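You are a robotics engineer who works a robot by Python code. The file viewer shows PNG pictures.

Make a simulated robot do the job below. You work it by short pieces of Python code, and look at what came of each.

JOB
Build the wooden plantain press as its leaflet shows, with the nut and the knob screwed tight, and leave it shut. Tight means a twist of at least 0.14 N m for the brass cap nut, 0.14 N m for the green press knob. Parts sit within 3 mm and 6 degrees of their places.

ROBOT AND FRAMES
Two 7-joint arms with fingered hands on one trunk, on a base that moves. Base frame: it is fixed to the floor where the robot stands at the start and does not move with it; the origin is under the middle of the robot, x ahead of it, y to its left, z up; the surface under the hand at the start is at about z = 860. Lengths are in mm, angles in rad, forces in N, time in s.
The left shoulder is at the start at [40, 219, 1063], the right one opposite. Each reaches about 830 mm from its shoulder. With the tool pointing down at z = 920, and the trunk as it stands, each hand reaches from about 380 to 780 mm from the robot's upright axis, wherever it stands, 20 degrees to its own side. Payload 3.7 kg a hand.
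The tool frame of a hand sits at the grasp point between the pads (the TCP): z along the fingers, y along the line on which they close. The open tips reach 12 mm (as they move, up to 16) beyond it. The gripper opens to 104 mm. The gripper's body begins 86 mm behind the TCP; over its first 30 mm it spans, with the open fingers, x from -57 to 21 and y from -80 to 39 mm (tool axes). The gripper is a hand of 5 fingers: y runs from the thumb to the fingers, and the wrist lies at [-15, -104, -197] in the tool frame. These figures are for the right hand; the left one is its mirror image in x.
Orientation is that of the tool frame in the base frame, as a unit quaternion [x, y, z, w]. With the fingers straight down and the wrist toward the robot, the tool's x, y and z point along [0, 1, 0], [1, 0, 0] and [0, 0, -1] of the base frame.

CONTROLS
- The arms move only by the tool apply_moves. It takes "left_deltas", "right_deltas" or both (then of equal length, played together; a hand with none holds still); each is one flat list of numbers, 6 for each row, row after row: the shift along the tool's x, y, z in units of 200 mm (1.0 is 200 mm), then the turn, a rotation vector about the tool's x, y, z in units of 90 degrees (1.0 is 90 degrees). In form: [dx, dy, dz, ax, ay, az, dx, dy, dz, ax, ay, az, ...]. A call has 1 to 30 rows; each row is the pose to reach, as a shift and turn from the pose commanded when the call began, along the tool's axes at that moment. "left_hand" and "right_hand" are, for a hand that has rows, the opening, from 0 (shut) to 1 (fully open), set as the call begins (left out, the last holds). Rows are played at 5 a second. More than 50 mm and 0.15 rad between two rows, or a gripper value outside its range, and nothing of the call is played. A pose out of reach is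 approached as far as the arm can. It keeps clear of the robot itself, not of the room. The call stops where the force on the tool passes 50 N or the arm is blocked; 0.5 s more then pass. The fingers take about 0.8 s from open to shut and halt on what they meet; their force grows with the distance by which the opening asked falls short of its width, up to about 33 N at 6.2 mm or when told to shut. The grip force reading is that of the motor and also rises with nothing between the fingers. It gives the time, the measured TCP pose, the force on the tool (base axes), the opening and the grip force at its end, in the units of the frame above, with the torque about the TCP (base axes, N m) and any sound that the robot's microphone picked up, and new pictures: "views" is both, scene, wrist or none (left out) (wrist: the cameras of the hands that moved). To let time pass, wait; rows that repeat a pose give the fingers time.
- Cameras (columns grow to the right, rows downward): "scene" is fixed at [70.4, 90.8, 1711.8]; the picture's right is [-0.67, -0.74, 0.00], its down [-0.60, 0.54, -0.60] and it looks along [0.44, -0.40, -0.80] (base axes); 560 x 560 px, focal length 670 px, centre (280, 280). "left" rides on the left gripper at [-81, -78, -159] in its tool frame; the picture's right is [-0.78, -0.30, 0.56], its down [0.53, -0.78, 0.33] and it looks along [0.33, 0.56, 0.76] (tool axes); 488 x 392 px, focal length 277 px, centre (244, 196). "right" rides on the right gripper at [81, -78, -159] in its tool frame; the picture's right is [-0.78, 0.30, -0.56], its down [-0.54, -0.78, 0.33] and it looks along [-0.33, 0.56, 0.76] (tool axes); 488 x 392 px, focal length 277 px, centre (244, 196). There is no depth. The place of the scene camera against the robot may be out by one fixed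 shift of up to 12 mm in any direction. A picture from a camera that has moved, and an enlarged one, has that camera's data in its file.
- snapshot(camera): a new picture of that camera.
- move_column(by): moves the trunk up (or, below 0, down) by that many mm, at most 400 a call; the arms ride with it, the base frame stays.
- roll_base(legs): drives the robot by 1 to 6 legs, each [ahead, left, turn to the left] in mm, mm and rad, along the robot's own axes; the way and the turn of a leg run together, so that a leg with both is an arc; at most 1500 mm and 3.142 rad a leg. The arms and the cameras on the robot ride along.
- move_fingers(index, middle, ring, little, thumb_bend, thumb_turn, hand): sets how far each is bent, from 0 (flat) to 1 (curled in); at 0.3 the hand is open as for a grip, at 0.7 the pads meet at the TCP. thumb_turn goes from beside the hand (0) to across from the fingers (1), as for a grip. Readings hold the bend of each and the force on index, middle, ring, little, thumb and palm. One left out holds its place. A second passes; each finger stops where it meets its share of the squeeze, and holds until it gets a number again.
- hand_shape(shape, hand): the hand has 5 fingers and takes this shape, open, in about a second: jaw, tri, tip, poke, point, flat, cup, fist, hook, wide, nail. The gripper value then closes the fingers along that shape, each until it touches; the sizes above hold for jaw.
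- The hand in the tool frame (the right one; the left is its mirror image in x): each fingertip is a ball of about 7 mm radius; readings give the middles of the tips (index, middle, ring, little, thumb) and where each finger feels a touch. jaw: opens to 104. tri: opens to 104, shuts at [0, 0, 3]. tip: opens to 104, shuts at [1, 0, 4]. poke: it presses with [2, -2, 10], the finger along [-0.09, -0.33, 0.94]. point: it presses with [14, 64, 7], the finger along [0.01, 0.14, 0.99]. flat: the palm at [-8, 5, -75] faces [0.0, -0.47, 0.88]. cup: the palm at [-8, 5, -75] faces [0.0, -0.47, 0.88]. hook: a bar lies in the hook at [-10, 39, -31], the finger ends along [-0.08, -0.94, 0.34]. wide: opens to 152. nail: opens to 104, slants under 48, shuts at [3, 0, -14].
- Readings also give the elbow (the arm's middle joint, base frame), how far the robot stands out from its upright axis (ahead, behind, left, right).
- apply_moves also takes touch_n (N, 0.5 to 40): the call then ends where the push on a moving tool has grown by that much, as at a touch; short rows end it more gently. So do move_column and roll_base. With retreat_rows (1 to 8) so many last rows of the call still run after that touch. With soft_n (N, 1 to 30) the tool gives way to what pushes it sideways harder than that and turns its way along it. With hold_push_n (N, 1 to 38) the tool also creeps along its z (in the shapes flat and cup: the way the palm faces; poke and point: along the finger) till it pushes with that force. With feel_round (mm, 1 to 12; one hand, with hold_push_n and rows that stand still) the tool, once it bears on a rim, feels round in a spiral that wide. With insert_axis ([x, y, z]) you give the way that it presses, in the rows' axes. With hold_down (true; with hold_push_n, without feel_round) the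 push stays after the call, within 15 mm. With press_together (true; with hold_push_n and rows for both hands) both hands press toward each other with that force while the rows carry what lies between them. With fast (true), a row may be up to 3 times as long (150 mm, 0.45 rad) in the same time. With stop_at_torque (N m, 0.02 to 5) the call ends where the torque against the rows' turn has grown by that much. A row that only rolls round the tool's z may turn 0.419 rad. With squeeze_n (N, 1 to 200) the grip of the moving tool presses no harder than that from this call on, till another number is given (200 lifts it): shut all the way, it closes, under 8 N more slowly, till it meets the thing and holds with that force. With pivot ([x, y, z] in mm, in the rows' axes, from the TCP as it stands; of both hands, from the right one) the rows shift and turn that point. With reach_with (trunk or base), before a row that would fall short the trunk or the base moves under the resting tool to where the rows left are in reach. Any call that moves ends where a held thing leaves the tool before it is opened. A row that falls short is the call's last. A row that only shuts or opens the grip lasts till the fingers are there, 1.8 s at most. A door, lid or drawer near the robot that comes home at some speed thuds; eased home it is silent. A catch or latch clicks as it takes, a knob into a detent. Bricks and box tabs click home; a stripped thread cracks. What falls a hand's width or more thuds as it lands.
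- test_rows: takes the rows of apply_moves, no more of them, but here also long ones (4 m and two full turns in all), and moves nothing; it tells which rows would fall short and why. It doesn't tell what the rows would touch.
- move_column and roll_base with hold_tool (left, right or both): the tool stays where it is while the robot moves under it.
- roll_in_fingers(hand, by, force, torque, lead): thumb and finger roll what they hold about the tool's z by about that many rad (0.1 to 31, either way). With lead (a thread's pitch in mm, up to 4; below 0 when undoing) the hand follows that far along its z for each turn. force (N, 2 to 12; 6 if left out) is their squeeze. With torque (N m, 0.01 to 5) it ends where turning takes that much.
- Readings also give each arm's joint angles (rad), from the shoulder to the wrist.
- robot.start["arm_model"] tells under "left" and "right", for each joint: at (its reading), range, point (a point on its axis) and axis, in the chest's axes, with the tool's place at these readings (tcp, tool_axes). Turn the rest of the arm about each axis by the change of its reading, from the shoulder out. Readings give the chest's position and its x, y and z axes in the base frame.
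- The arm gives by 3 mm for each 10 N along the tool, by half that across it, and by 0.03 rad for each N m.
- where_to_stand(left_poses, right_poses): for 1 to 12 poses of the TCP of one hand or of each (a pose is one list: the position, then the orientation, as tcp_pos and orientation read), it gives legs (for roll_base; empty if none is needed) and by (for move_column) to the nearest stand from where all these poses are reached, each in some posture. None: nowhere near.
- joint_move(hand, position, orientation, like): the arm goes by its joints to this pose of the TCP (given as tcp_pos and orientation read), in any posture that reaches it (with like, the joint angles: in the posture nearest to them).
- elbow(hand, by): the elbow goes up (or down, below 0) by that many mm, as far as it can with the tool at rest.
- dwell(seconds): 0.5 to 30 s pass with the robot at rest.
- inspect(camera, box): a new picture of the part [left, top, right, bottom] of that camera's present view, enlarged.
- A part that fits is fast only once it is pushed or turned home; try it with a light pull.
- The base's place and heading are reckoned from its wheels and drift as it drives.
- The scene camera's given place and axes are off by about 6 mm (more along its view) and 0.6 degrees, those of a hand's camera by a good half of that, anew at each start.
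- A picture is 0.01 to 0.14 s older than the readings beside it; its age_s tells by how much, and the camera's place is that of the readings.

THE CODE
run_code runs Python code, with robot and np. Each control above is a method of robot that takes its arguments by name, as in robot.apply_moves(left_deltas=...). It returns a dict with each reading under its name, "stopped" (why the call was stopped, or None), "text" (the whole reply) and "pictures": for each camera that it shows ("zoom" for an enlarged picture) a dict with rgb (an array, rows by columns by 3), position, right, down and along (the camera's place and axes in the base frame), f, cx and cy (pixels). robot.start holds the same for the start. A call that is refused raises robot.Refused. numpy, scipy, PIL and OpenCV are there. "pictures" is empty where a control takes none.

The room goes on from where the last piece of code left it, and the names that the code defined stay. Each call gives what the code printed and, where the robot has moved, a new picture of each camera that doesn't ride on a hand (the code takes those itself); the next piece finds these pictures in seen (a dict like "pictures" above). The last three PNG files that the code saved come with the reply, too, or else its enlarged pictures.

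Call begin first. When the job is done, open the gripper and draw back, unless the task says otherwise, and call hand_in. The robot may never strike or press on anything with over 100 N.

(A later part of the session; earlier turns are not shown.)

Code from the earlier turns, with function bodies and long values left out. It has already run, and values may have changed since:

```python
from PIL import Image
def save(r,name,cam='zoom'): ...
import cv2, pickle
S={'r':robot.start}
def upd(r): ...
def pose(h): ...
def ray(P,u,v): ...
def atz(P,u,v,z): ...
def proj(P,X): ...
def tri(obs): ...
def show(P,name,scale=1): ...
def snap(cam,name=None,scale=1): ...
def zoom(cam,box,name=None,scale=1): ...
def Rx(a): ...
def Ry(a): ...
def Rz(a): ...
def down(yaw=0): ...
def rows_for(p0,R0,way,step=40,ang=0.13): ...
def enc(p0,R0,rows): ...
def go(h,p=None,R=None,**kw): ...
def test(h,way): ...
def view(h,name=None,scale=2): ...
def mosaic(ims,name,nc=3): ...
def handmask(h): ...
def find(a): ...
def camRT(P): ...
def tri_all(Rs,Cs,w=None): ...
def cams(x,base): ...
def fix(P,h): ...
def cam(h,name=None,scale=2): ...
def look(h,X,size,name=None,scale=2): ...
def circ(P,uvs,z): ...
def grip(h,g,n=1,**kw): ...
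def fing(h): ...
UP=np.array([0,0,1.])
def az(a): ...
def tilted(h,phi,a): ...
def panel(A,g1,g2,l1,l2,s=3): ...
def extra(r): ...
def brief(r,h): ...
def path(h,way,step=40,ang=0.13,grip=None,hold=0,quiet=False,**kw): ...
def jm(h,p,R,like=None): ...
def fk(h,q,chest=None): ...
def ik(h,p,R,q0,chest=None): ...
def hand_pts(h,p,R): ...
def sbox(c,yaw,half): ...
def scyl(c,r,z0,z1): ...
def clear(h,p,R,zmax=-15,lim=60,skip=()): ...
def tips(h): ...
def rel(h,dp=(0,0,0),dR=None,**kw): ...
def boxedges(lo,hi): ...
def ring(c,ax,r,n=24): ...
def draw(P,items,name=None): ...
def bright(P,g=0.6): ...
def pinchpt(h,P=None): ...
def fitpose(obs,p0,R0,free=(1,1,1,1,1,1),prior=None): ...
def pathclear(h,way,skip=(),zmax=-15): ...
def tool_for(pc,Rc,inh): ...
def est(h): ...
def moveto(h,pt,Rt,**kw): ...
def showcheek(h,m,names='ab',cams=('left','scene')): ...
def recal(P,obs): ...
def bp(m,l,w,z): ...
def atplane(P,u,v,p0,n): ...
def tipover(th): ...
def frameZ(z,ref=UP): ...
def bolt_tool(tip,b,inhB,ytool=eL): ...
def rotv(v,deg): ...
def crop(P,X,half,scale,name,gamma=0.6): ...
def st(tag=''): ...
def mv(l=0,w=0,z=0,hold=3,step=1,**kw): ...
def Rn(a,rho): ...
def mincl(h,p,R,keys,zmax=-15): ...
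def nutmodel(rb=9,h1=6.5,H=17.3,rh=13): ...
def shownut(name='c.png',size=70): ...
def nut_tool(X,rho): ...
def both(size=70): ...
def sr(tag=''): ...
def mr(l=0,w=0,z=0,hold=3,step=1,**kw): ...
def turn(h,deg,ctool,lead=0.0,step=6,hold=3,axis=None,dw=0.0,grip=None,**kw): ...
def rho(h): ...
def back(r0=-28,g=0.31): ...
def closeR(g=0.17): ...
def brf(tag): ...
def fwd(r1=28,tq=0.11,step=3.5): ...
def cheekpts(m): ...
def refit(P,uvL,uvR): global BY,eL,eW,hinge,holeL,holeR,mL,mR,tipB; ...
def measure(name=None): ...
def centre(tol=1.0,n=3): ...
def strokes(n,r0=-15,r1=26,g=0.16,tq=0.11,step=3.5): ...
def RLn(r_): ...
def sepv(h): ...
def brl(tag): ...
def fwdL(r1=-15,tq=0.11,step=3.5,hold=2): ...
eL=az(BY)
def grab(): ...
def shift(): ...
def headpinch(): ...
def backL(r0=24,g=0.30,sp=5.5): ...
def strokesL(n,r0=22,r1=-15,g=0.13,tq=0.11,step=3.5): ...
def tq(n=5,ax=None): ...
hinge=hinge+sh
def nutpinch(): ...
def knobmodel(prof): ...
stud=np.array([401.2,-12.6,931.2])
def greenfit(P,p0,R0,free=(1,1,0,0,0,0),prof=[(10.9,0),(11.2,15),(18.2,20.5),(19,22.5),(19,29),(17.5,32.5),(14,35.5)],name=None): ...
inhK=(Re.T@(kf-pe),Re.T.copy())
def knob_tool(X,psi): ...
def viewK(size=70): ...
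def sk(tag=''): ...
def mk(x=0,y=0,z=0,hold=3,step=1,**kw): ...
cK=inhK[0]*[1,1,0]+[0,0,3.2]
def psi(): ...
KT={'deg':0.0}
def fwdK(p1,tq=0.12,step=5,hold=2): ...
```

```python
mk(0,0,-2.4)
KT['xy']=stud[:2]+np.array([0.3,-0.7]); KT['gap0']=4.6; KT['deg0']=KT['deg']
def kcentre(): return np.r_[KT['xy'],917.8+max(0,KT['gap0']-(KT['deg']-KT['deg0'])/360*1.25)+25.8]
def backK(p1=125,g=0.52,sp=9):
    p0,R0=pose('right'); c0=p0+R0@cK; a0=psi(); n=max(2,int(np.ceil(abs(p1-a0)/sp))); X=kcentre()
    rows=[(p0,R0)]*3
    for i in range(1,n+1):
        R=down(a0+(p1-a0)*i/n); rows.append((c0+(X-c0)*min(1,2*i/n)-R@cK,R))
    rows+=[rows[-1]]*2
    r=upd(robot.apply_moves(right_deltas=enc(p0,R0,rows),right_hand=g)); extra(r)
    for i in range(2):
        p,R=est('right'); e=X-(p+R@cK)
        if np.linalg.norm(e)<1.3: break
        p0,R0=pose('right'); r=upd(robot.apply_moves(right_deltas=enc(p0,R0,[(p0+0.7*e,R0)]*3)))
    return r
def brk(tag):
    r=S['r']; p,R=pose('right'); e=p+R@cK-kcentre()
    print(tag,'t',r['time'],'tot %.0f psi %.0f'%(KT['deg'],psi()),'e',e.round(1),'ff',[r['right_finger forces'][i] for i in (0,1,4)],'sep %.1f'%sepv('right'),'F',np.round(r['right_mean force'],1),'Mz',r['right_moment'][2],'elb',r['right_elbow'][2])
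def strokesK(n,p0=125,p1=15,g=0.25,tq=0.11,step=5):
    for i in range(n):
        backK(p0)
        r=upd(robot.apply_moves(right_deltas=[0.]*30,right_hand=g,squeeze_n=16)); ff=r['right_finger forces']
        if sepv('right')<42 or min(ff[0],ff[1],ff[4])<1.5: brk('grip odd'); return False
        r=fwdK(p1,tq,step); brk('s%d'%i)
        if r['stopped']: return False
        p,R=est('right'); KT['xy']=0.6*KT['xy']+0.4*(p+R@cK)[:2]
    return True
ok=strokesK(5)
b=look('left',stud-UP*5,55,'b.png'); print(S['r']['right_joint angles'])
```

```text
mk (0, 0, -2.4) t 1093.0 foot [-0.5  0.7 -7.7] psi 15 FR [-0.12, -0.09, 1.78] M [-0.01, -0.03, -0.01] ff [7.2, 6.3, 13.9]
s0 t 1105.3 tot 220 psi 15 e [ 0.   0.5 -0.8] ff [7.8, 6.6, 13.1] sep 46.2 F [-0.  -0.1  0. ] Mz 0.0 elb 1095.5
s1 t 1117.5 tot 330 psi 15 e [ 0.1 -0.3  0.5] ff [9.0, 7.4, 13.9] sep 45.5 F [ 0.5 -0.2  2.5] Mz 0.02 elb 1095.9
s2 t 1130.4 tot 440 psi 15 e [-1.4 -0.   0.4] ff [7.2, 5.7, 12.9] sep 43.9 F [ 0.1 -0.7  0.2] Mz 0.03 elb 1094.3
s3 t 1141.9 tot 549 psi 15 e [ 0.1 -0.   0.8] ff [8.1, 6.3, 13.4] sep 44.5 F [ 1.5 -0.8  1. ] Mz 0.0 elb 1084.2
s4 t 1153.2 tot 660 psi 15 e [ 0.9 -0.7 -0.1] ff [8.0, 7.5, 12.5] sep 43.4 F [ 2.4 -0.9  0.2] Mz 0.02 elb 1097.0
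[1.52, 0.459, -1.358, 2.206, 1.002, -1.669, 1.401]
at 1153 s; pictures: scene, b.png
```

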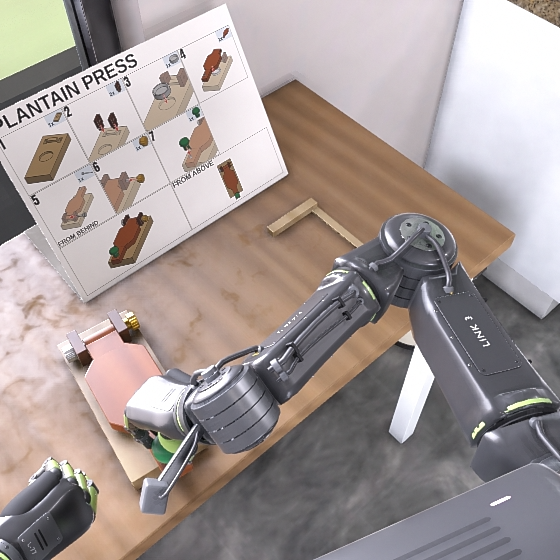

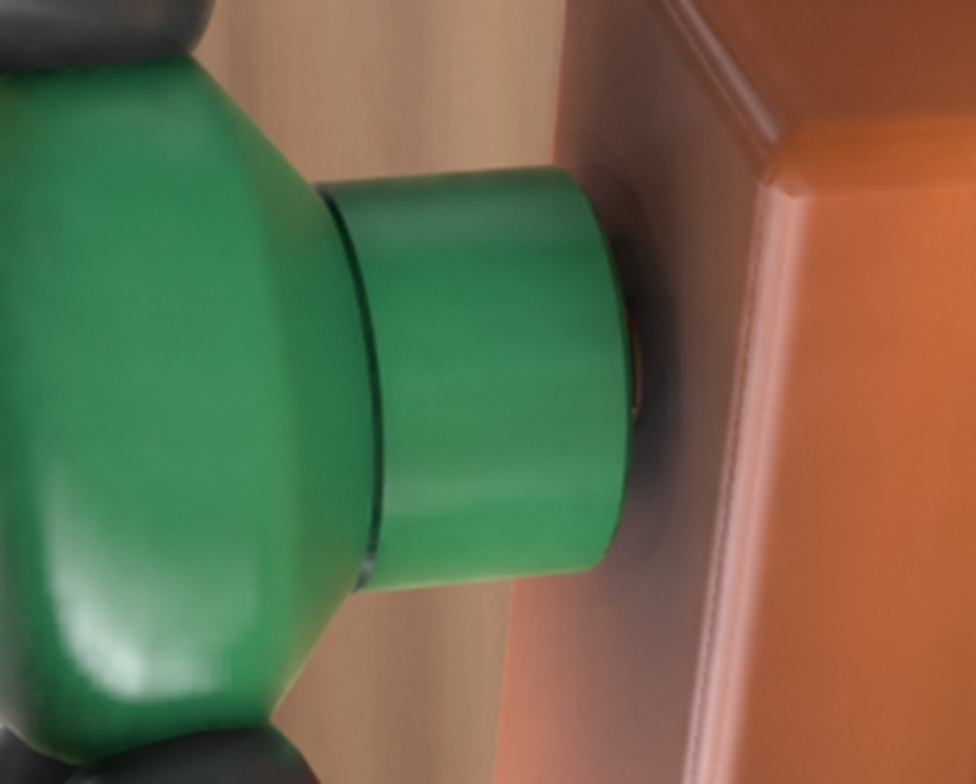

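```python
ok=strokesK(4)
if ok: ok=strokesK(4,step=3.7)
print(ok)
b=look('left',stud-UP*5,55,'b.png'); print(S['r']['right_joint angles'],shift())
```

```text
s0 t 1165.5 tot 769 psi 15 e [0.8 1.3 0.4] ff [7.6, 6.3, 13.3] sep 45.4 F [-0.8  0.6  0. ] Mz 0.04 elb 1093.8
s1 t 1177.7 tot 879 psi 15 e [-1.1 -1.   0.9] ff [7.4, 6.9, 12.5] sep 44.6 F [0.8 0.4 0.1] Mz 0.01 elb 1092.9
s2 t 1190.0 tot 989 psi 15 e [-0.   0.6  0.4] ff [7.9, 7.9, 13.0] sep 45.2 F [ 1.9 -0.8  1.5] Mz 0.05 elb 1102.4
s3 t 1202.1 tot 1099 psi 15 e [ 0.5 -0.4  1.1] ff [8.8, 6.8, 12.7] sep 45.9 F [ 1.7 -0.6  0.3] Mz 0.04 elb 1103.1
Traceback (most recent call last):
  File "code166", line 2, in <module>
    if ok: ok=strokesK(4,step=3.7)
              ~~~~~~~~^^^^^^^^^^^^
  File "code165", line 24, in strokesK
    r=fwdK(p1,tq,step); brk('s%d'%i)
  File "code164", line 7, in fwdK
    r=turn('right',a0-p1,cK,lead=1.25,step=step,hold=hold,axis=-UP,**kw); KT['deg']+=a0-psi(); return r
  File "code130", line 10, in turn
    r=upd(robot.apply_moves(**a,**kw)); extra(r); return r
          ~~~~~~~~~~~~~~~~~^^^^^^^^^^
Refused: deltas must be a list of 6 to 180 entries
at 1210 s; pictures: scene
```

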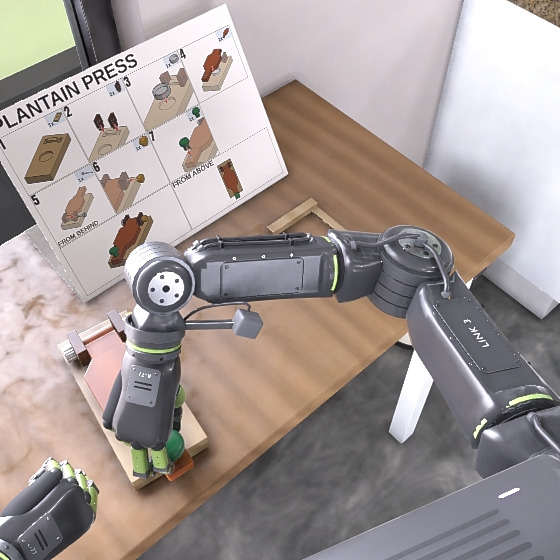

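```python
r=fwdK(15,0.11,4.1); brk('s')
ok=not r['stopped']
if ok: ok=strokesK(4,step=4.1)
print(ok)
b=look('left',stud-UP*5,55,'b.png'); print(S['r']['right_joint angles'],shift())
```

```text
s t 1216.3 tot 1209 psi 15 e [1.2 0.6 0.5] ff [7.9, 5.7, 14.2] sep 45.6 F [-0.5 -0.8  2.4] Mz 0.03 elb 1111.5
s0 t 1228.7 tot 1319 psi 15 e [-0.8 -0.7 -0.7] ff [7.4, 7.1, 12.2] sep 45.6 F [0.8 0.1 0.2] Mz 0.03 elb 1115.4
s1 t 1241.2 tot 1429 psi 15 e [0.8 0.8 0.8] ff [8.1, 6.3, 13.5] sep 44.4 F [ 0.3 -0.6  2.1] Mz 0.04 elb 1111.4
   !! stopped in row 6 (right hand): the torque grew by the amount asked; the commanded pose is now the measured one
s2 t 1249.7 tot 1451 psi 103 e [-0.8 -0.8 -0.8] ff [8.6, 6.3, 13.5] sep 44.4 F [-0.9  0.2  0.2] Mz 0.08 elb 1079.1
False
[1.377, 0.562, -1.267, 1.789, 1.826, -1.267, -0.62] [ 0.68 -0.32  0.96]
at 1250 s; pictures: scene, b.png
```

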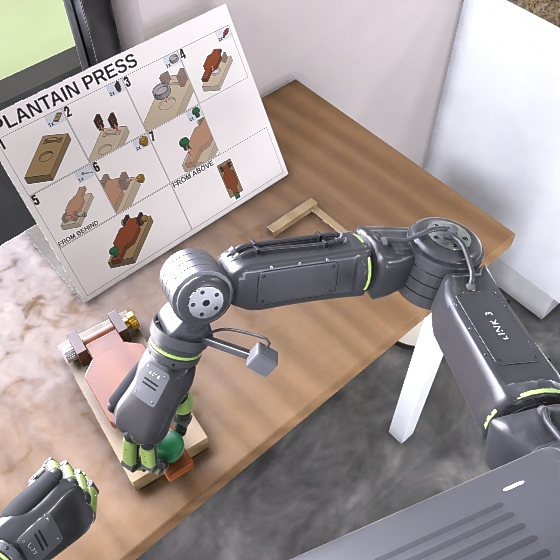

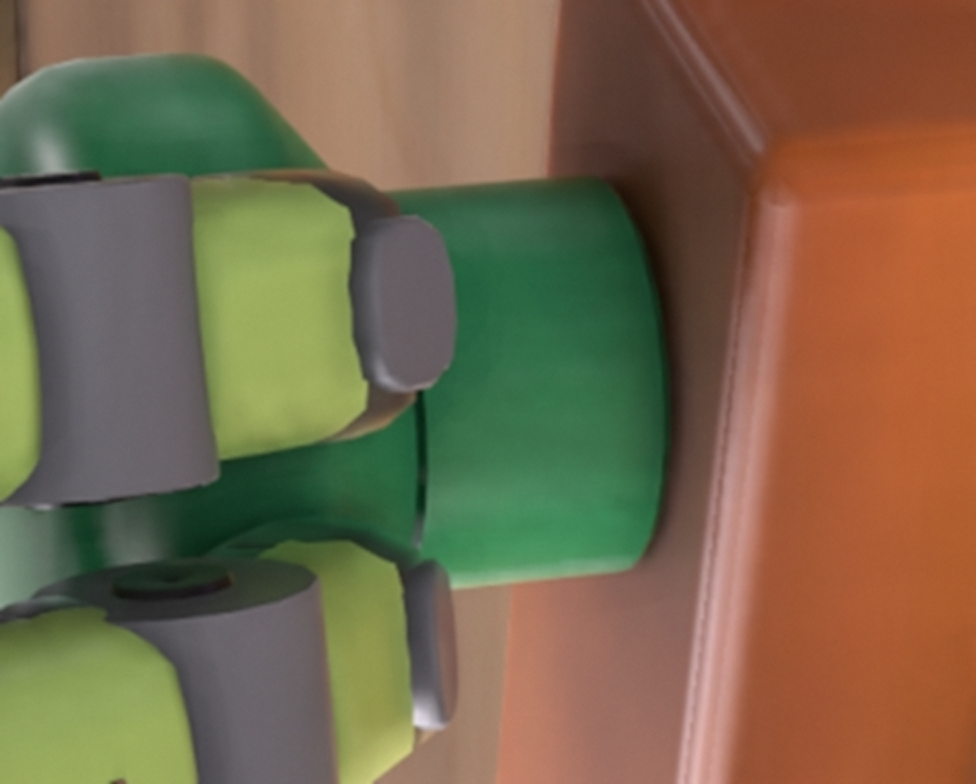

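```python
def tqK(n=4):
    M=[]
    for i in range(n):
        r=upd(robot.dwell(seconds=0.5)); extra(r); p,R=pose('right')
        M.append(r['right_moment'][2]-np.cross(R@cK/1000,np.array(r['right_mean force']))[2])
    print('  Mz %.3f'%np.mean(M),'psi %.1f'%psi(),'ff',[r['right_finger forces'][i] for i in (0,1,4)],'F',r['right_mean force'],'thumb',r['right_fingertips'][4],'shift',shift()); return np.mean(M)
r=upd(robot.apply_moves(right_deltas=[0.]*30,right_hand=0.15,squeeze_n=30)); tqK()
for i in range(12):
    r=fwdK(psi()-3,None,1.5,hold=1); m=tqK()
    if m>0.22 or sepv('right')<40: break
b=look('left',stud-UP*5,55,'b.png'); c=look('right',stud+UP*10,90,'c.png')
```

```text
Mz 0.059 psi 103.0 ff [15.4, 14.6, 27.2] F [1.03, 0.42, 1.6] thumb [0.8, -22.9, 3.0] shift [ 0.68 -0.32  0.96]
  Mz 0.165 psi 100.0 ff [19.1, 16.5, 27.2] F [-1.16, 1.2, 1.16] thumb [-2.2, -23.2, 3.1] shift [ 0.68 -0.32  0.95]
  Mz 0.087 psi 97.1 ff [17.9, 16.7, 27.3] F [-0.41, 0.46, 1.39] thumb [-2.2, -23.2, 3.1] shift [ 0.68 -0.32  0.94]
  Mz 0.147 psi 94.1 ff [19.3, 18.2, 27.4] F [1.18, 1.3, 1.09] thumb [-2.0, -22.6, 2.6] shift [ 0.68 -0.32  0.94]
  Mz 0.225 psi 91.1 ff [20.2, 12.7, 27.9] F [0.74, 0.51, 0.8] thumb [-1.5, -23.3, 2.8] shift [ 0.9  -0.43  0.93]
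at 1264 s; pictures: scene, b.png, c.png
```

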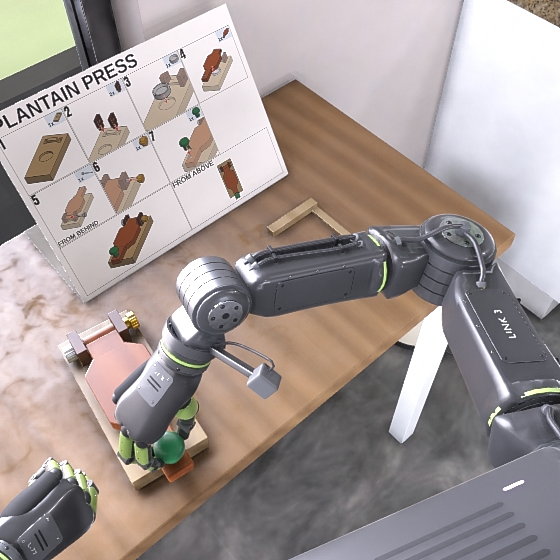

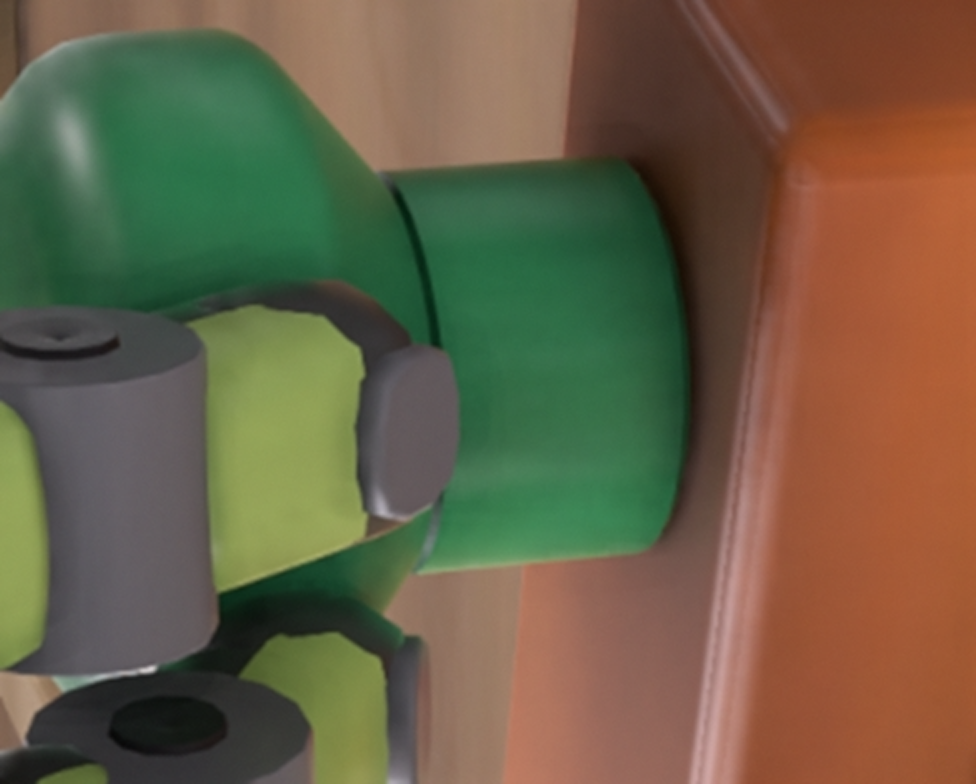

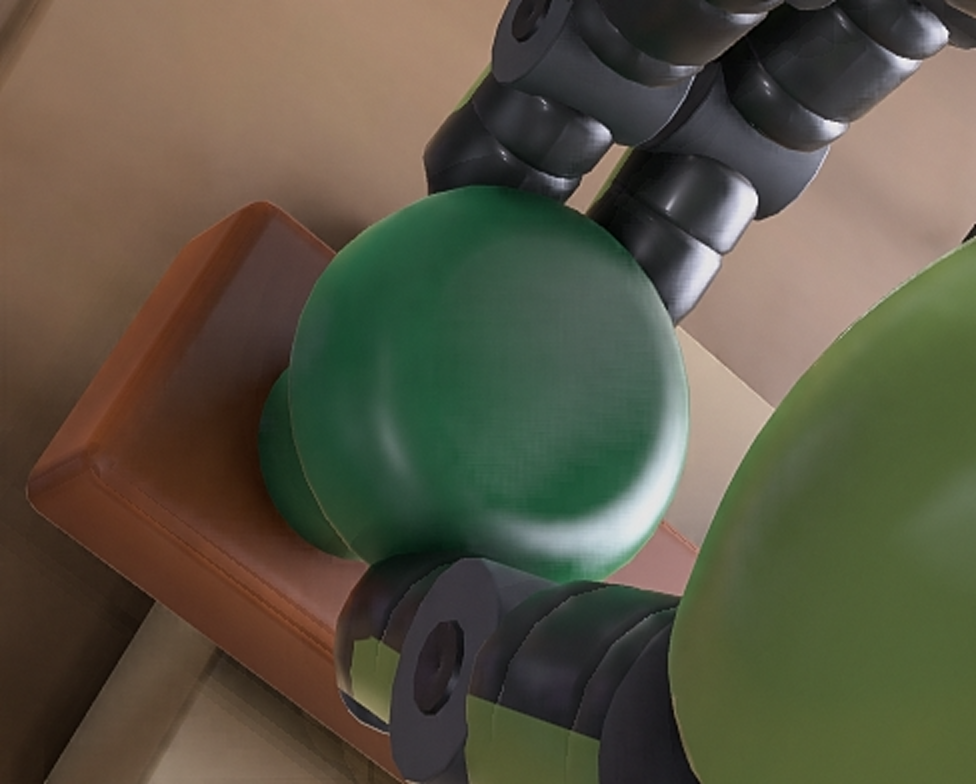

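```python
m=tqK(8)
if m<0.195:
    for i in range(4):
        r=fwdK(psi()-2,None,1.0,hold=1); m=tqK(6)
        if m>0.205: break
r=grip('right',0.56,5,squeeze_n=200); extra(r)
tqK(6)
b=look('left',stud-UP*5,70,'b.png')
```

```text
Mz 0.224 psi 91.1 ff [20.6, 13.0, 28.2] F [0.76, 1.3, 1.89] thumb [-1.5, -23.3, 2.8] shift [ 0.79 -0.6   0.92]
  right tri open 58.1 ff 0.0 bend [0.47, 0.48, 0.95, 0.96, 0.49, 1.0] forces [0.0, 0.0, 0.0, 0.0, 0.0, 0.0] 
    tips [[8.8, 36.1, 4.2], [-9.7, 35.9, 4.0], [-25.2, -7.3, -55.2], [-36.2, -7.5, -61.7], [0.3, -37.7, 2.8]] stopped None
  Mz -0.005 psi 90.7 ff [0.0, 0.1, 0.1] F [0.15, -0.16, -0.1] thumb [0.3, -37.7, 2.8] shift [ 0.79 -0.6   0.92]
at 1273 s; pictures: scene, b.png
```

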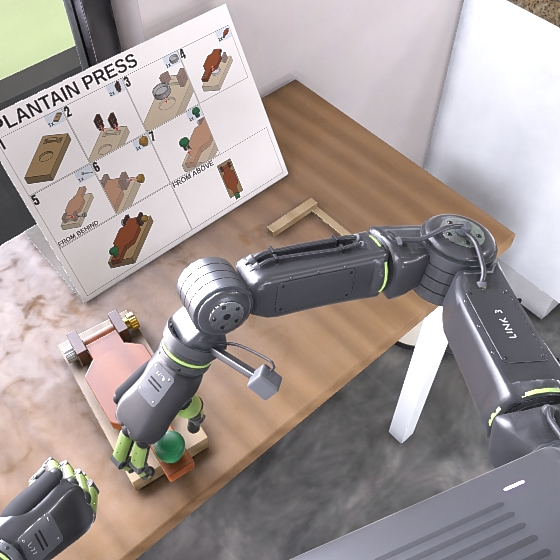

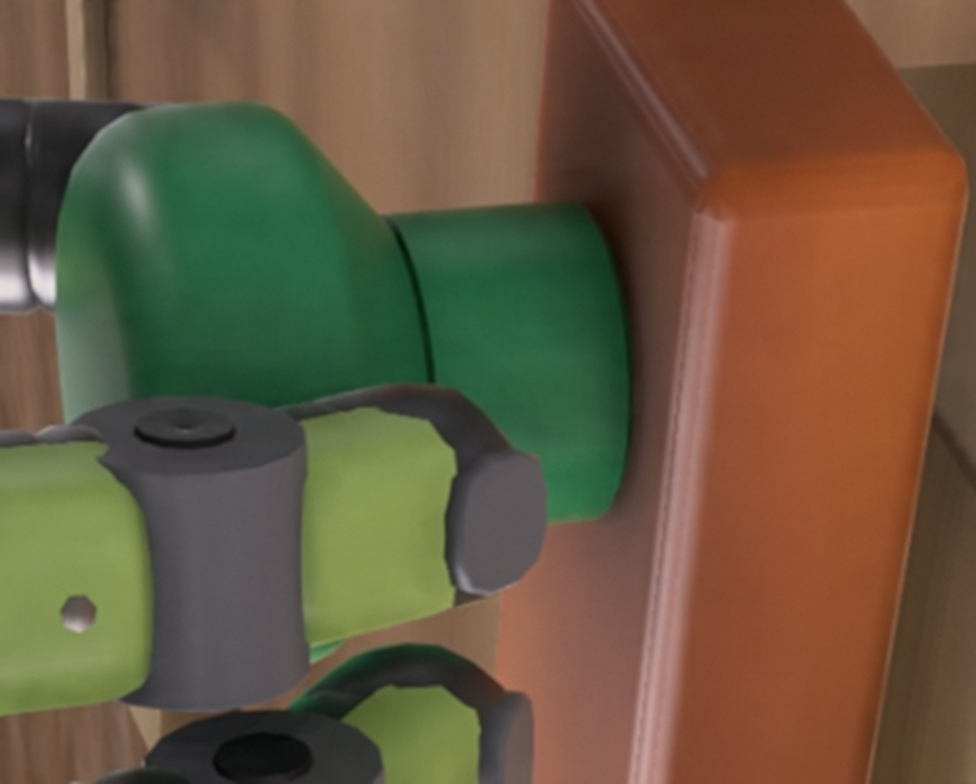

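```python
r=rel('right',UP*55,step=12); extra(r)
r=path('right',[(np.array([450,-170,1010.]),tilted('right',0,15)),(np.array([470,-260,1010.]),tilted('right',0,15))],grip=1.0); extra(r)
wayL=[(np.array([500,135,950.]),tilted('left',-25,52)),(np.array([545,120,915.]),tilted('left',-30,56))]
pathclear('left',wayL); test('left',wayL)
r=path('left',wayL,step=20); extra(r)
mid=hinge-eL*110; mid[2]=895
a=look('scene',mid,340,'a.png'); b=look('left',mid,260,'b.png'); b2=look('left',hinge-eL*85-UP*14,110,'b2.png')
print(b['position'])
```

```text
right t=1274.3 pos [401.5, -14.0, 1003.1] F [-0.3, -0.3, 0.8] M [-0.01, -0.01, 0.0] open 58.2 ff 0.0 q [1.48, 0.59, -1.21, 1.86, 1.79, -1.27, -0.32]
   err [1.1 0.8 2.8] ang [0. 0. 0.]
right t=1276.9 pos [470.8, -261.5, 1009.9] F [0.2, -0.5, 0.2] M [0.02, -0.05, 0.03] open 99.1 ff 0.1 q [1.32, 1.12, -0.99, 1.74, 1.93, -1.38, -1.05]
   err [ 0.8 -1.5 -0.1] ang [-0.14 -0.17  0.21]
  pathclear {'table': 52}
every row is in reach
left fingertips at the last pose, as now bent (base frame): [[535.0, 96.0, 913.0], [517.0, 141.0, 950.0], [521.0, 142.0, 967.0], [523.0, 144.0, 980.0], [561.0, 142.0, 914.0]]
left t=1278.8 pos [543.6, 118.9, 915.7] F [-0.1, 0.1, 0.6] M [0.0, -0.02, -0.03] open 39.4 ff 0.0 q [1.12, 0.94, -1.24, 1.69, 2.12, -0.7, -2.14]
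   err [-1.4 -1.1  0.7] ang [-0.16  0.1  -0.03]
[432.54  275.869 935.243]
at 1279 s; pictures: scene, a.png, b.png, b2.png
```

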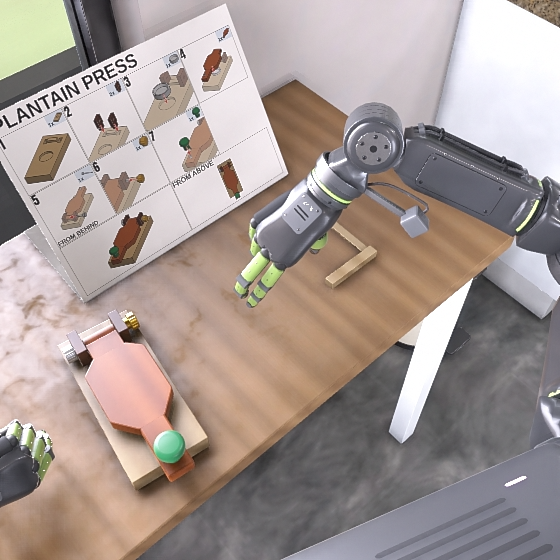

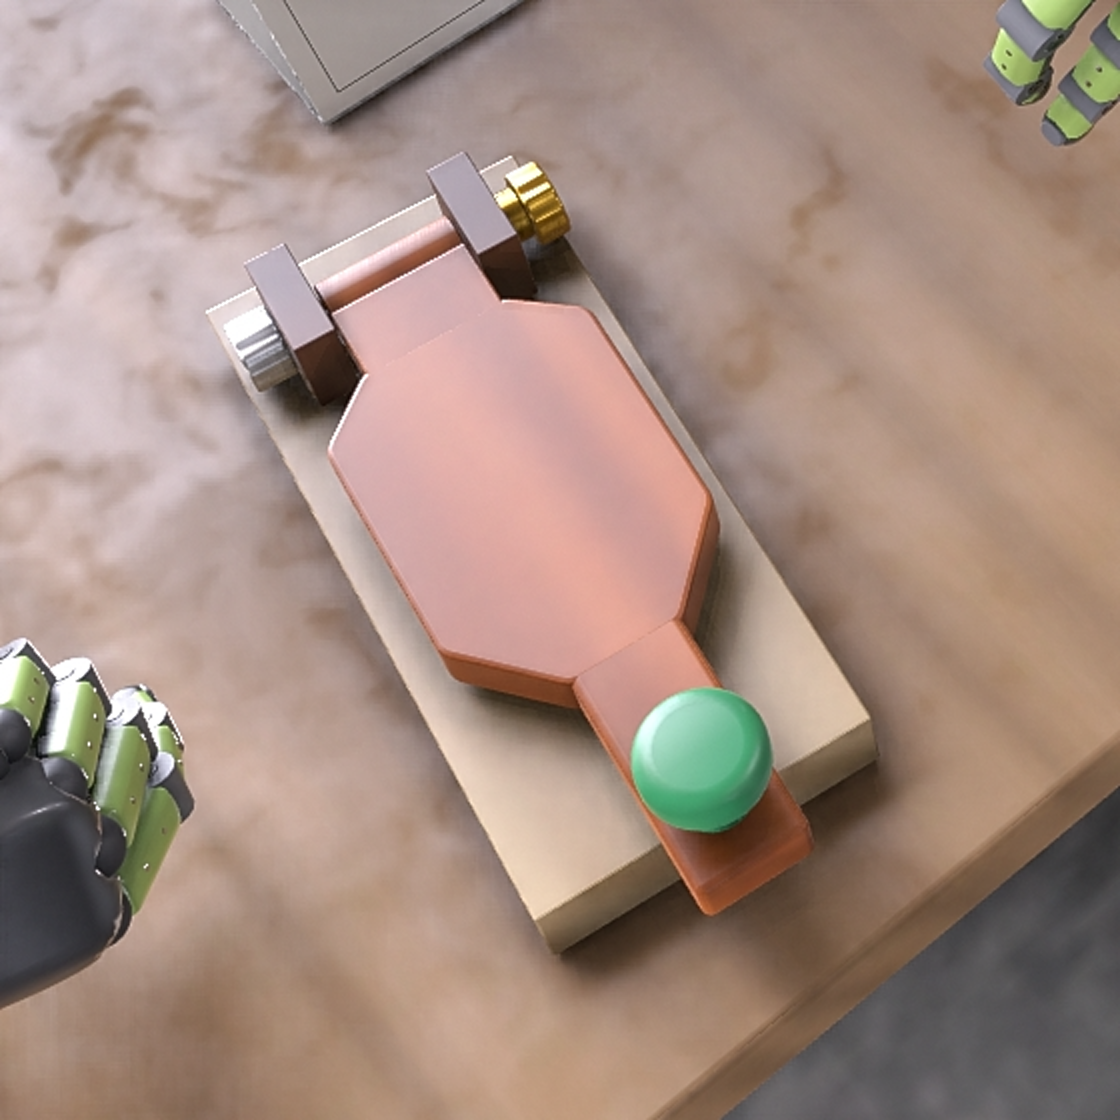

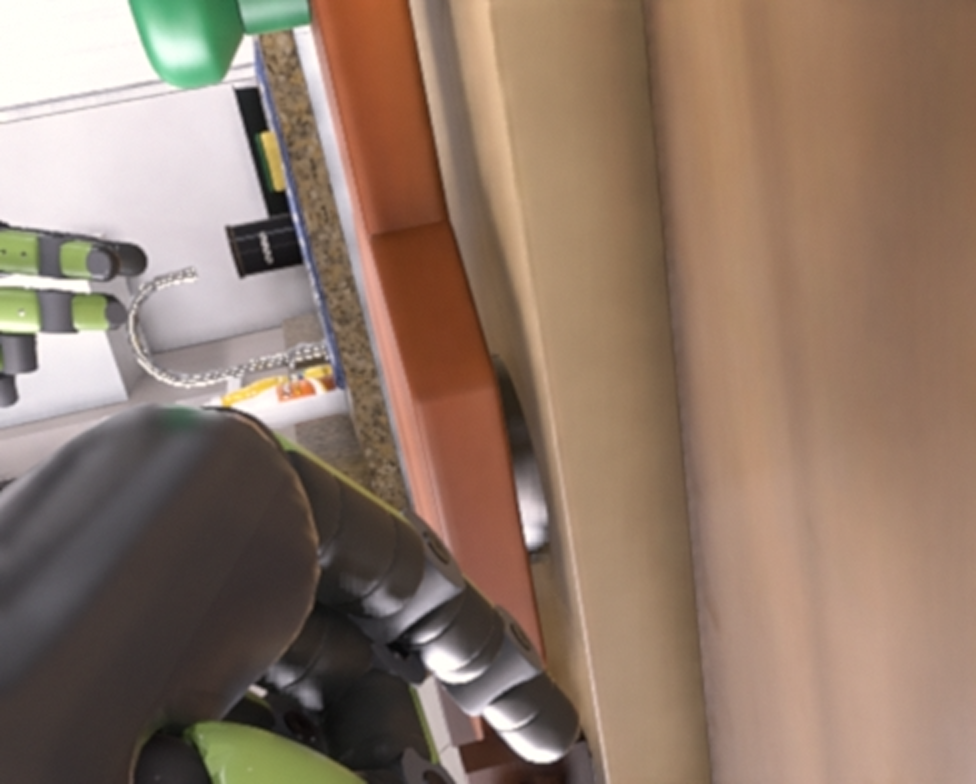

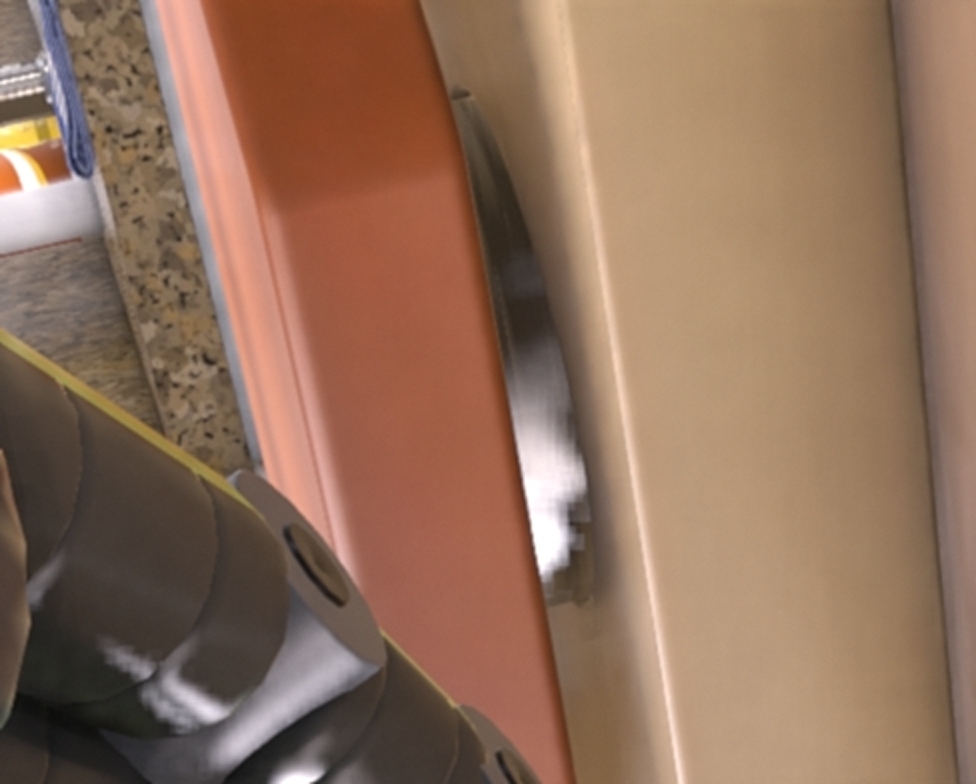

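```python
aN=look('scene',hinge-eL*200,170,'a.png'); aF=look('scene',hinge,170,'a2.png')
print(np.round([proj(aN,X) for X in (np.r_[stud[:2],953.3],)]))
```

```text
[[542. 506.]]
at 1279 s; pictures: a.png, a2.png
```

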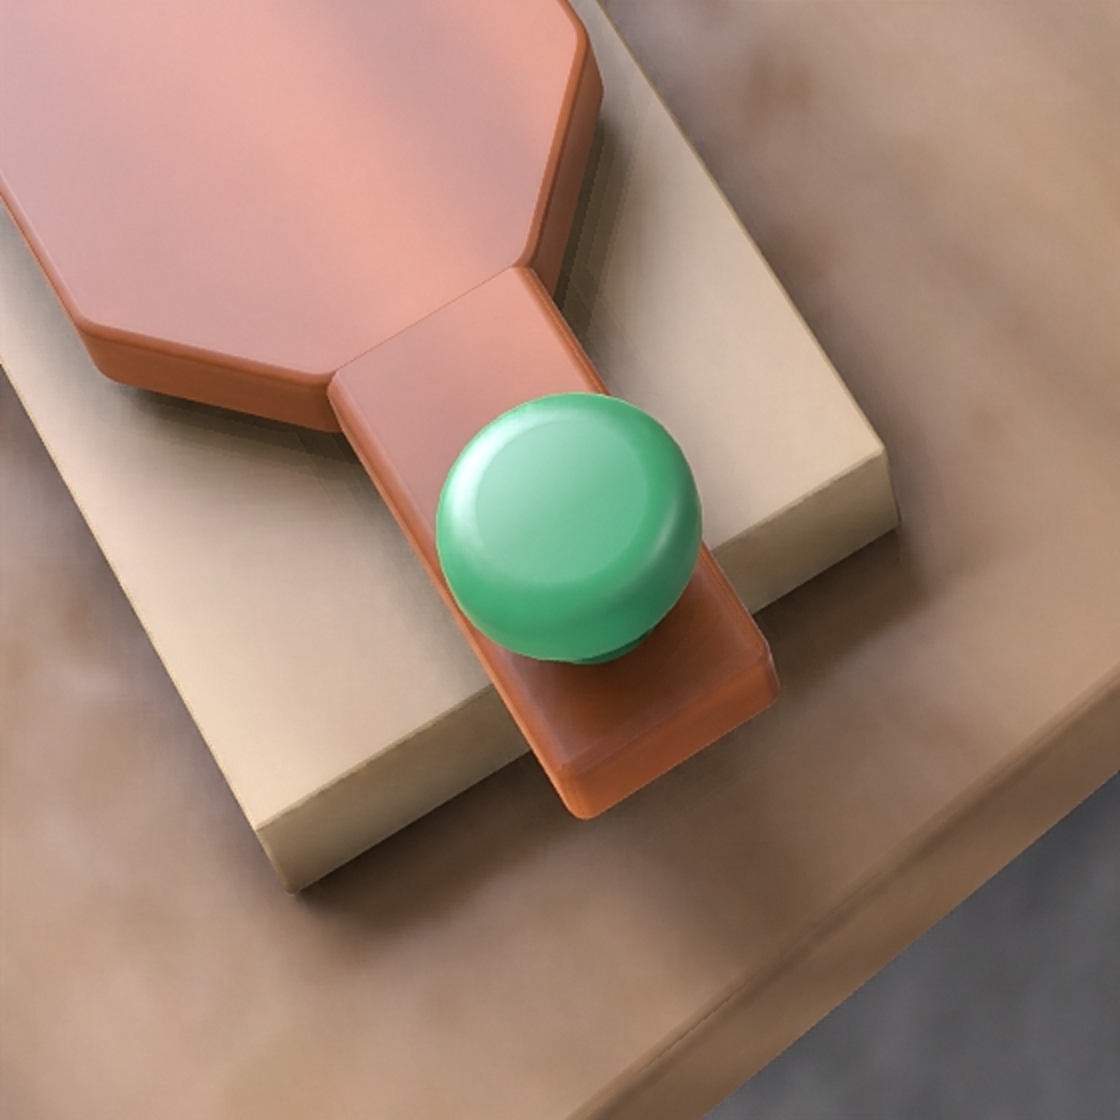

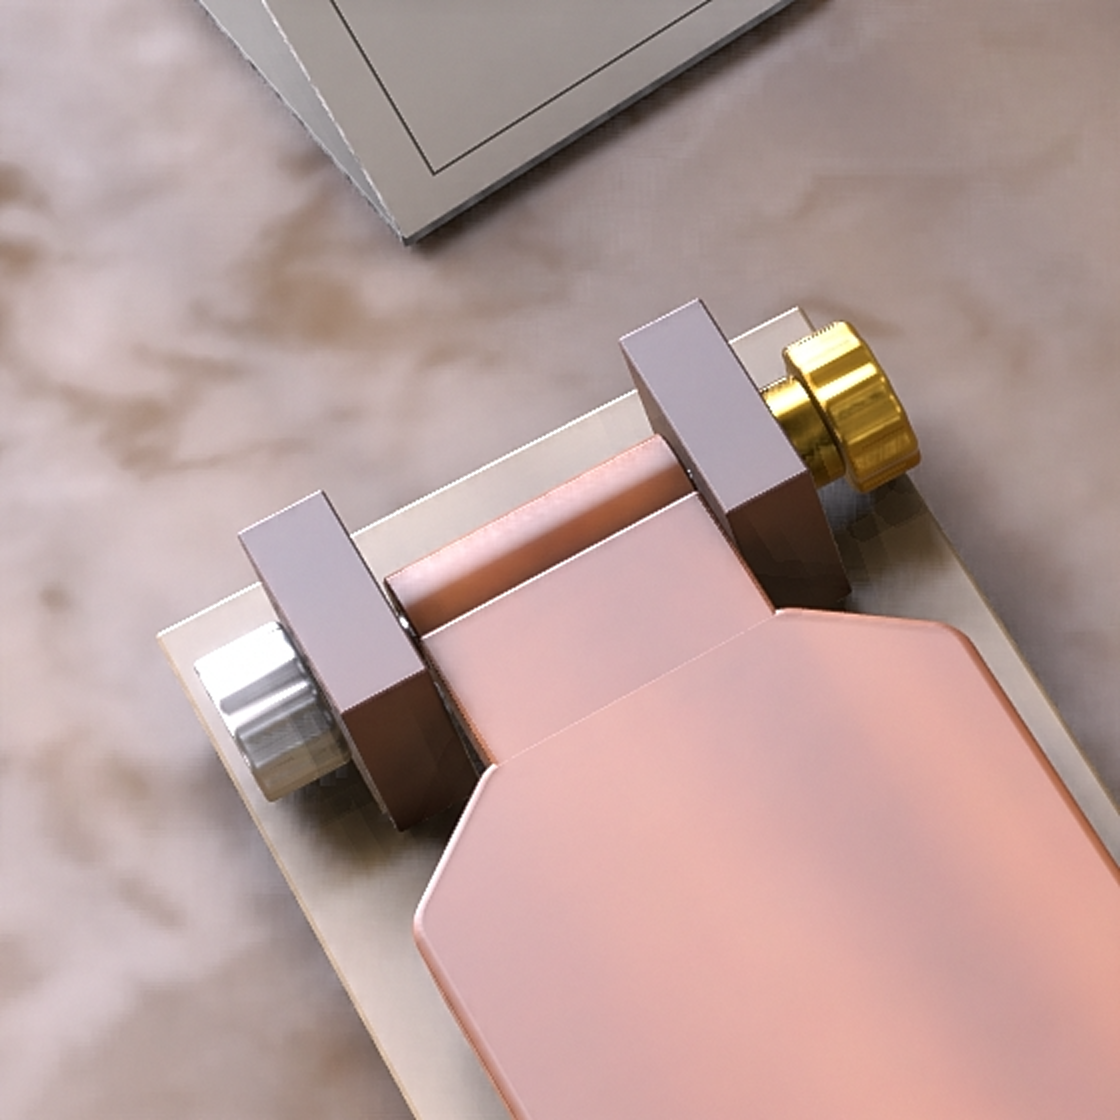

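```python
nl,nr=atz(aN,255,829,890),atz(aN,885,449,890); fl,fr=atz(aF,157,635,890),atz(aF,800,307,890)
cn,cf=(nl+nr)/2,(fl+fr)/2; eL2=(cf-cn)/np.linalg.norm(cf-cn); eW2=np.cross(UP,eL2)
print('base',cn,cf,'yaw',np.degrees(np.arctan2(eL2[1],eL2[0])),np.linalg.norm(nl-nr),np.linalg.norm(fl-fr),np.linalg.norm(cf-cn))
def off(X): return np.round([(X-cf)@eL2,(X-cf)@eW2],1)
print('lever neck far',off((atz(aF,422,637,918)+atz(aF,697,492,918))/2))
print('plate far',off((atz(aF,497,765,918)+atz(aF,779,609,918))/2))
print('handle root',off((atz(aN,333,373,918)+atz(aN,520,263,918))/2))
print('handle end',off((atz(aN,566,772,917)+atz(aN,767,647,917))/2))
print('knob top',off(atz(aN,563,499,953.3)))
print('cheeks',off(np.mean([atz(aF,*uv,925.9) for uv in [(239,534),(322,491),(424,671),(342,713)]],0)),off(np.mean([atz(aF,*uv,925.9) for uv in [(620,339),(699,299),(808,471),(727,513)]],0)))
```

```text
base [407.909 -12.979 890.   ] [644.912 -46.344 890.   ] yaw -8.013406714059105 109.50868312915125 109.43376033191817 239.34019510517913
lever neck far [-42.   -0.5]
plate far [-68.   -1.3]
handle root [-193.3   -2.8]
handle end [-268.2   -3.9]
knob top [-246.8   -3.6]
cheeks [-34.4  31.1] [-34.3 -31. ]
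at 1279 s; pictures: none, as the robot has not moved
```

```python
eLb,eWb=eL2,eW2
r=path('left',[(np.array([520,170,990.]),tilted('left',-15,30)),(np.array([480,230,1020.]),tilted('left',0,15))],grip=1.0); extra(r)
XE=cf+eLb*-268+eWb*-12; XE[2]=908
def grabE():
    P=look('scene',XE,115,scale=1); return P,P['rgb'].astype(np.float32)
PE,GE=grabE(); ue,ve=proj(PE,XE).round().astype(int); TE=GE[ve-35:ve+75,ue-90:ue+55]
XB=nr.copy(); ub,vb=proj(PE,XB).round().astype(int); print(ue,ve,ub,vb)
Image.fromarray(cv2.resize(TE.astype(np.uint8),None,fx=4,fy=4)).save('t.png')
def shiftE():
    P,G=grabE(); M=cv2.matchTemplate(G[ve-35-45:ve+75+45,ue-90-45:ue+55+45],TE,cv2.TM_CCOEFF_NORMED); _,sc,_,(x,y)=cv2.minMaxLoc(M)
    d=atz(PE,ue+x-45,ve+y-45,908)-atz(PE,ue,ve,908); return np.round([d@eLb,d@eWb,sc],2)
kxy=cf+eLb*-246.8+eWb*-3.6; kxy[2]=943.6
Rk=down(82)
grip('right',0.60,3)
wayR=[(kxy+UP*70-eWb*60-Rk@cK,Rk),(kxy+UP*50-Rk@cK,Rk)]
test('right',wayR); r=path('right',wayR,step=30); extra(r)
r=moveto('right',kxy+eWb*4-Rk@cK,Rk,step=8,touch_n=4); extra(r)
pe,Re=est('right'); print('centre-knob',np.round([(pe+Re@cK-kxy)@v for v in (eLb,eWb,UP)],1),shiftE())
c=look('right',kxy,120,'c.png')
```

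```text
left t=1280.9 pos [481.7, 230.0, 1021.4] F [-0.4, 0.3, 0.0] M [0.0, -0.01, -0.03] open 103.9 ff 0.0 q [1.61, 1.08, -1.34, 1.72, 2.01, -1.25, -1.03]
   err [1.7 0.  1.4] ang [ 0.13 -0.06 -0.1 ]
280 280 399 97
  right tri open 63.9 ff 0.1 bend [0.46, 0.46, 0.95, 0.96, 0.45, 0.99] forces [0.0, 0.0, 0.0, 0.1, 0.1, 0.0] 
    tips [[8.9, 38.0, 4.0], [-8.9, 38.4, 3.7], [-25.2, -7.3, -55.2], [-36.8, -8.4, -62.3], [0.2, -39.7, 2.6]] stopped None
every row is in reach
right fingertips at the last pose, as now bent (base frame): [[396.0, 23.0, 992.0], [414.0, 21.0, 992.0], [423.0, -26.0, 1051.0], [435.0, -29.0, 1058.0], [394.0, -54.0, 993.0]]
right t=1285.4 pos [399.8, -12.5, 994.7] F [-0.2, 0.2, 0.4] M [0.03, 0.03, 0.03] open 64.2 ff 0.0 q [1.45, 0.61, -1.21, 1.95, 1.65, -1.24, -0.11]
   err [-0.2  4.2 -2.1] ang [ 0.    0.   -0.26]
right t=1287.9 pos [398.4, -14.8, 948.1] F [0.0, 0.0, 0.3] M [0.03, 0.0, 0.01] open 64.2 ff 0.0 q [1.38, 0.64, -1.3, 1.97, 1.57, -1.13, -0.13]
   err [-1.9 -3.7  1.7] ang [-0.01  0.06 -0.22]
centre-knob [-1.8  1.8  0.8] [0.   0.   0.99]
at 1288 s; pictures: scene, t.png, c.png
```

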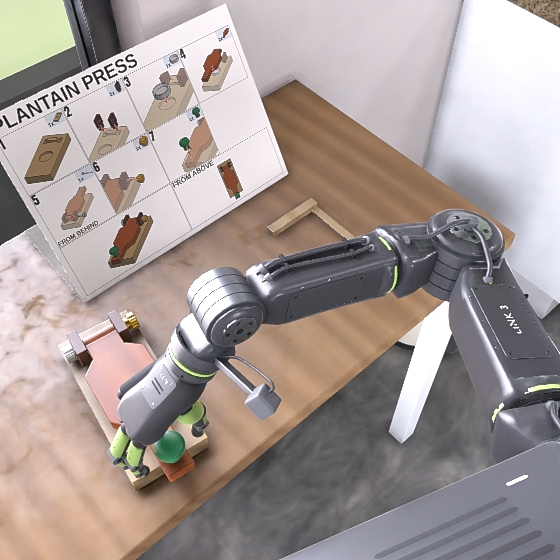

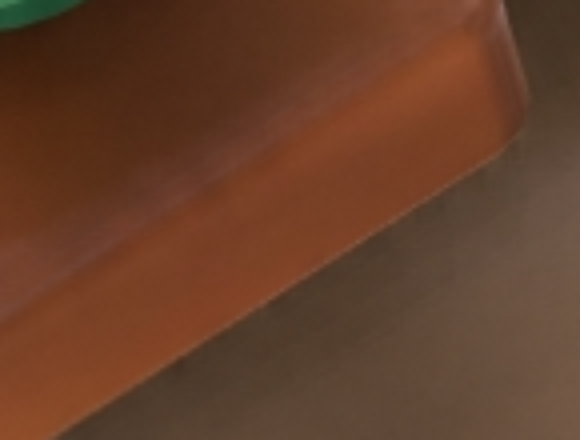

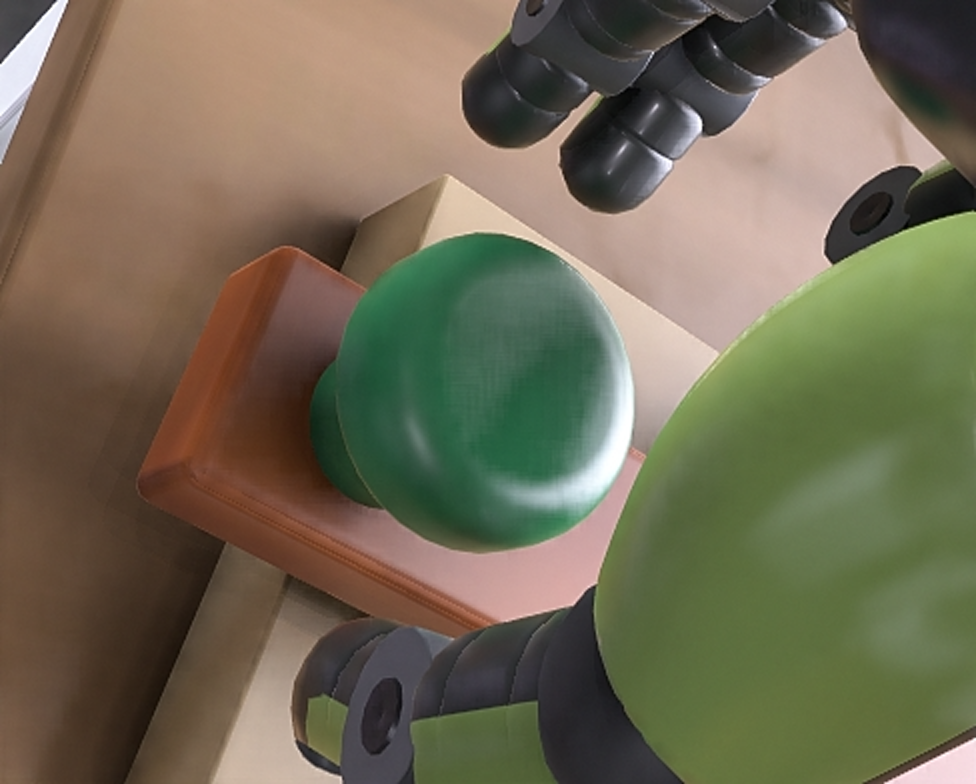

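```python
mk(*(eWb*7+eLb*1.5-UP*0.5).round(2),step=2); print(shiftE())
for i in range(14):
    r=mk(*(eWb*1.0).round(2),hold=2); s=shiftE(); print('    handle',s,shift())
    if s[1]>=3.2 or np.linalg.norm(r['right_mean force'])>2.5: break
mk(*(-eWb*9).round(2),step=2); print(shiftE(),shift())
```

```text
mk (np.float64(2.46), np.float64(6.72), np.float64(-0.5)) t 1289.4 foot [  1.    6.5 -14.1] psi 82 FR [-0.16, -0.36, -0.18] M [-0.01, -0.02, 0.01] ff [0.0, 0.0, 0.0]
[0.   0.   0.99]
mk (np.float64(0.14), np.float64(0.99), np.float64(-0.0)) t 1290.1 foot [  1.5   7.7 -14.1] psi 82 FR [0.08, -0.03, -0.25] M [0.0, 0.0, 0.02] ff [0.1, 0.0, 0.1]
    handle [0.   0.   0.99] [ 0.79 -0.6   0.92]
mk (np.float64(0.14), np.float64(0.99), np.float64(-0.0)) t 1290.8 foot [  1.9   7.8 -14. ] psi 82 FR [-0.55, -0.11, 0.13] M [-0.01, 0.01, -0.01] ff [0.1, 0.0, 0.0]
    handle [0.   0.   0.99] [ 0.79 -0.6   0.92]
mk (np.float64(0.14), np.float64(0.99), np.float64(-0.0)) t 1291.5 foot [  1.8   8.5 -14.8] psi 82 FR [0.41, 0.22, -0.02] M [0.03, -0.02, 0.01] ff [0.0, 0.0, 0.0]
    handle [0.   0.   0.99] [ 0.79 -0.6   0.92]
mk (np.float64(0.14), np.float64(0.99), np.float64(-0.0)) t 1292.3 foot [  3.4  10.2 -13.3] psi 82 FR [-0.29, -0.22, -0.24] M [0.02, 0.03, 0.04] ff [0.0, 0.0, 0.0]
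    handle [0.   0.   0.99] [ 0.79 -0.6   0.92]
mk (np.float64(0.14), np.float64(0.99), np.float64(-0.0)) t 1292.9 foot [  3.   11.1 -12.8] psi 82 FR [0.02, -0.3, -0.03] M [0.01, 0.01, 0.0] ff [0.0, 0.0, 0.2]
    handle [-0.07  0.27  0.99] [ 0.79 -0.6   0.92]
mk (np.float64(0.14), np.float64(0.99), np.float64(-0.0)) t 1293.6 foot [  3.3  11.2 -12.8] psi 82 FR [0.54, -0.81, -0.41] M [0.01, 0.01, 0.01] ff [0.0, 0.1, 0.1]
    handle [-0.07  0.27  0.99] [ 0.79 -0.6   0.92]
mk (np.float64(0.14), np.float64(0.99), np.float64(-0.0)) t 1294.3 foot [  2.6  12.8 -14.8] psi 82 FR [-0.2, -0.55, -0.11] M [0.0, -0.03, 0.04] ff [0.0, 0.0, 0.3]
    handle [-0.17  1.27  0.98] [ 0.79 -0.6   0.92]
mk (np.float64(0.14), np.float64(0.99), np.float64(-0.0)) t 1295.4 foot [  1.8  13.6 -14.9] psi 82 FR [0.18, -0.46, -0.13] M [-0.02, 0.01, 0.0] ff [0.0, 0.0, 0.4]
    handle [-0.13  1.72  0.98] [ 0.79 -0.6   0.92]
mk (np.float64(0.14), np.float64(0.99), np.float64(-0.0)) t 1296.1 foot [  3.3  15.7 -13.5] psi 82 FR [-0.21, -0.86, 0.28] M [0.02, -0.03, 0.03] ff [0.1, 0.0, 0.8]
    handle [-0.15  3.6   0.98] [ 0.79 -0.6   0.92]
mk (np.float64(-1.25), np.float64(-8.91), np.float64(0.0)) t 1297.8 foot [  1.8   7.9 -14.1] psi 82 FR [-0.21, 0.03, 0.08] M [-0.02, -0.02, -0.01] ff [0.0, 0.1, 0.0]
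[0.01 4.22 0.98] [ 0.79 -0.6   0.91]
at 1298 s; pictures: scene, 2121_zoom.png, 2124_zoom.png, 2126_zoom.png
```

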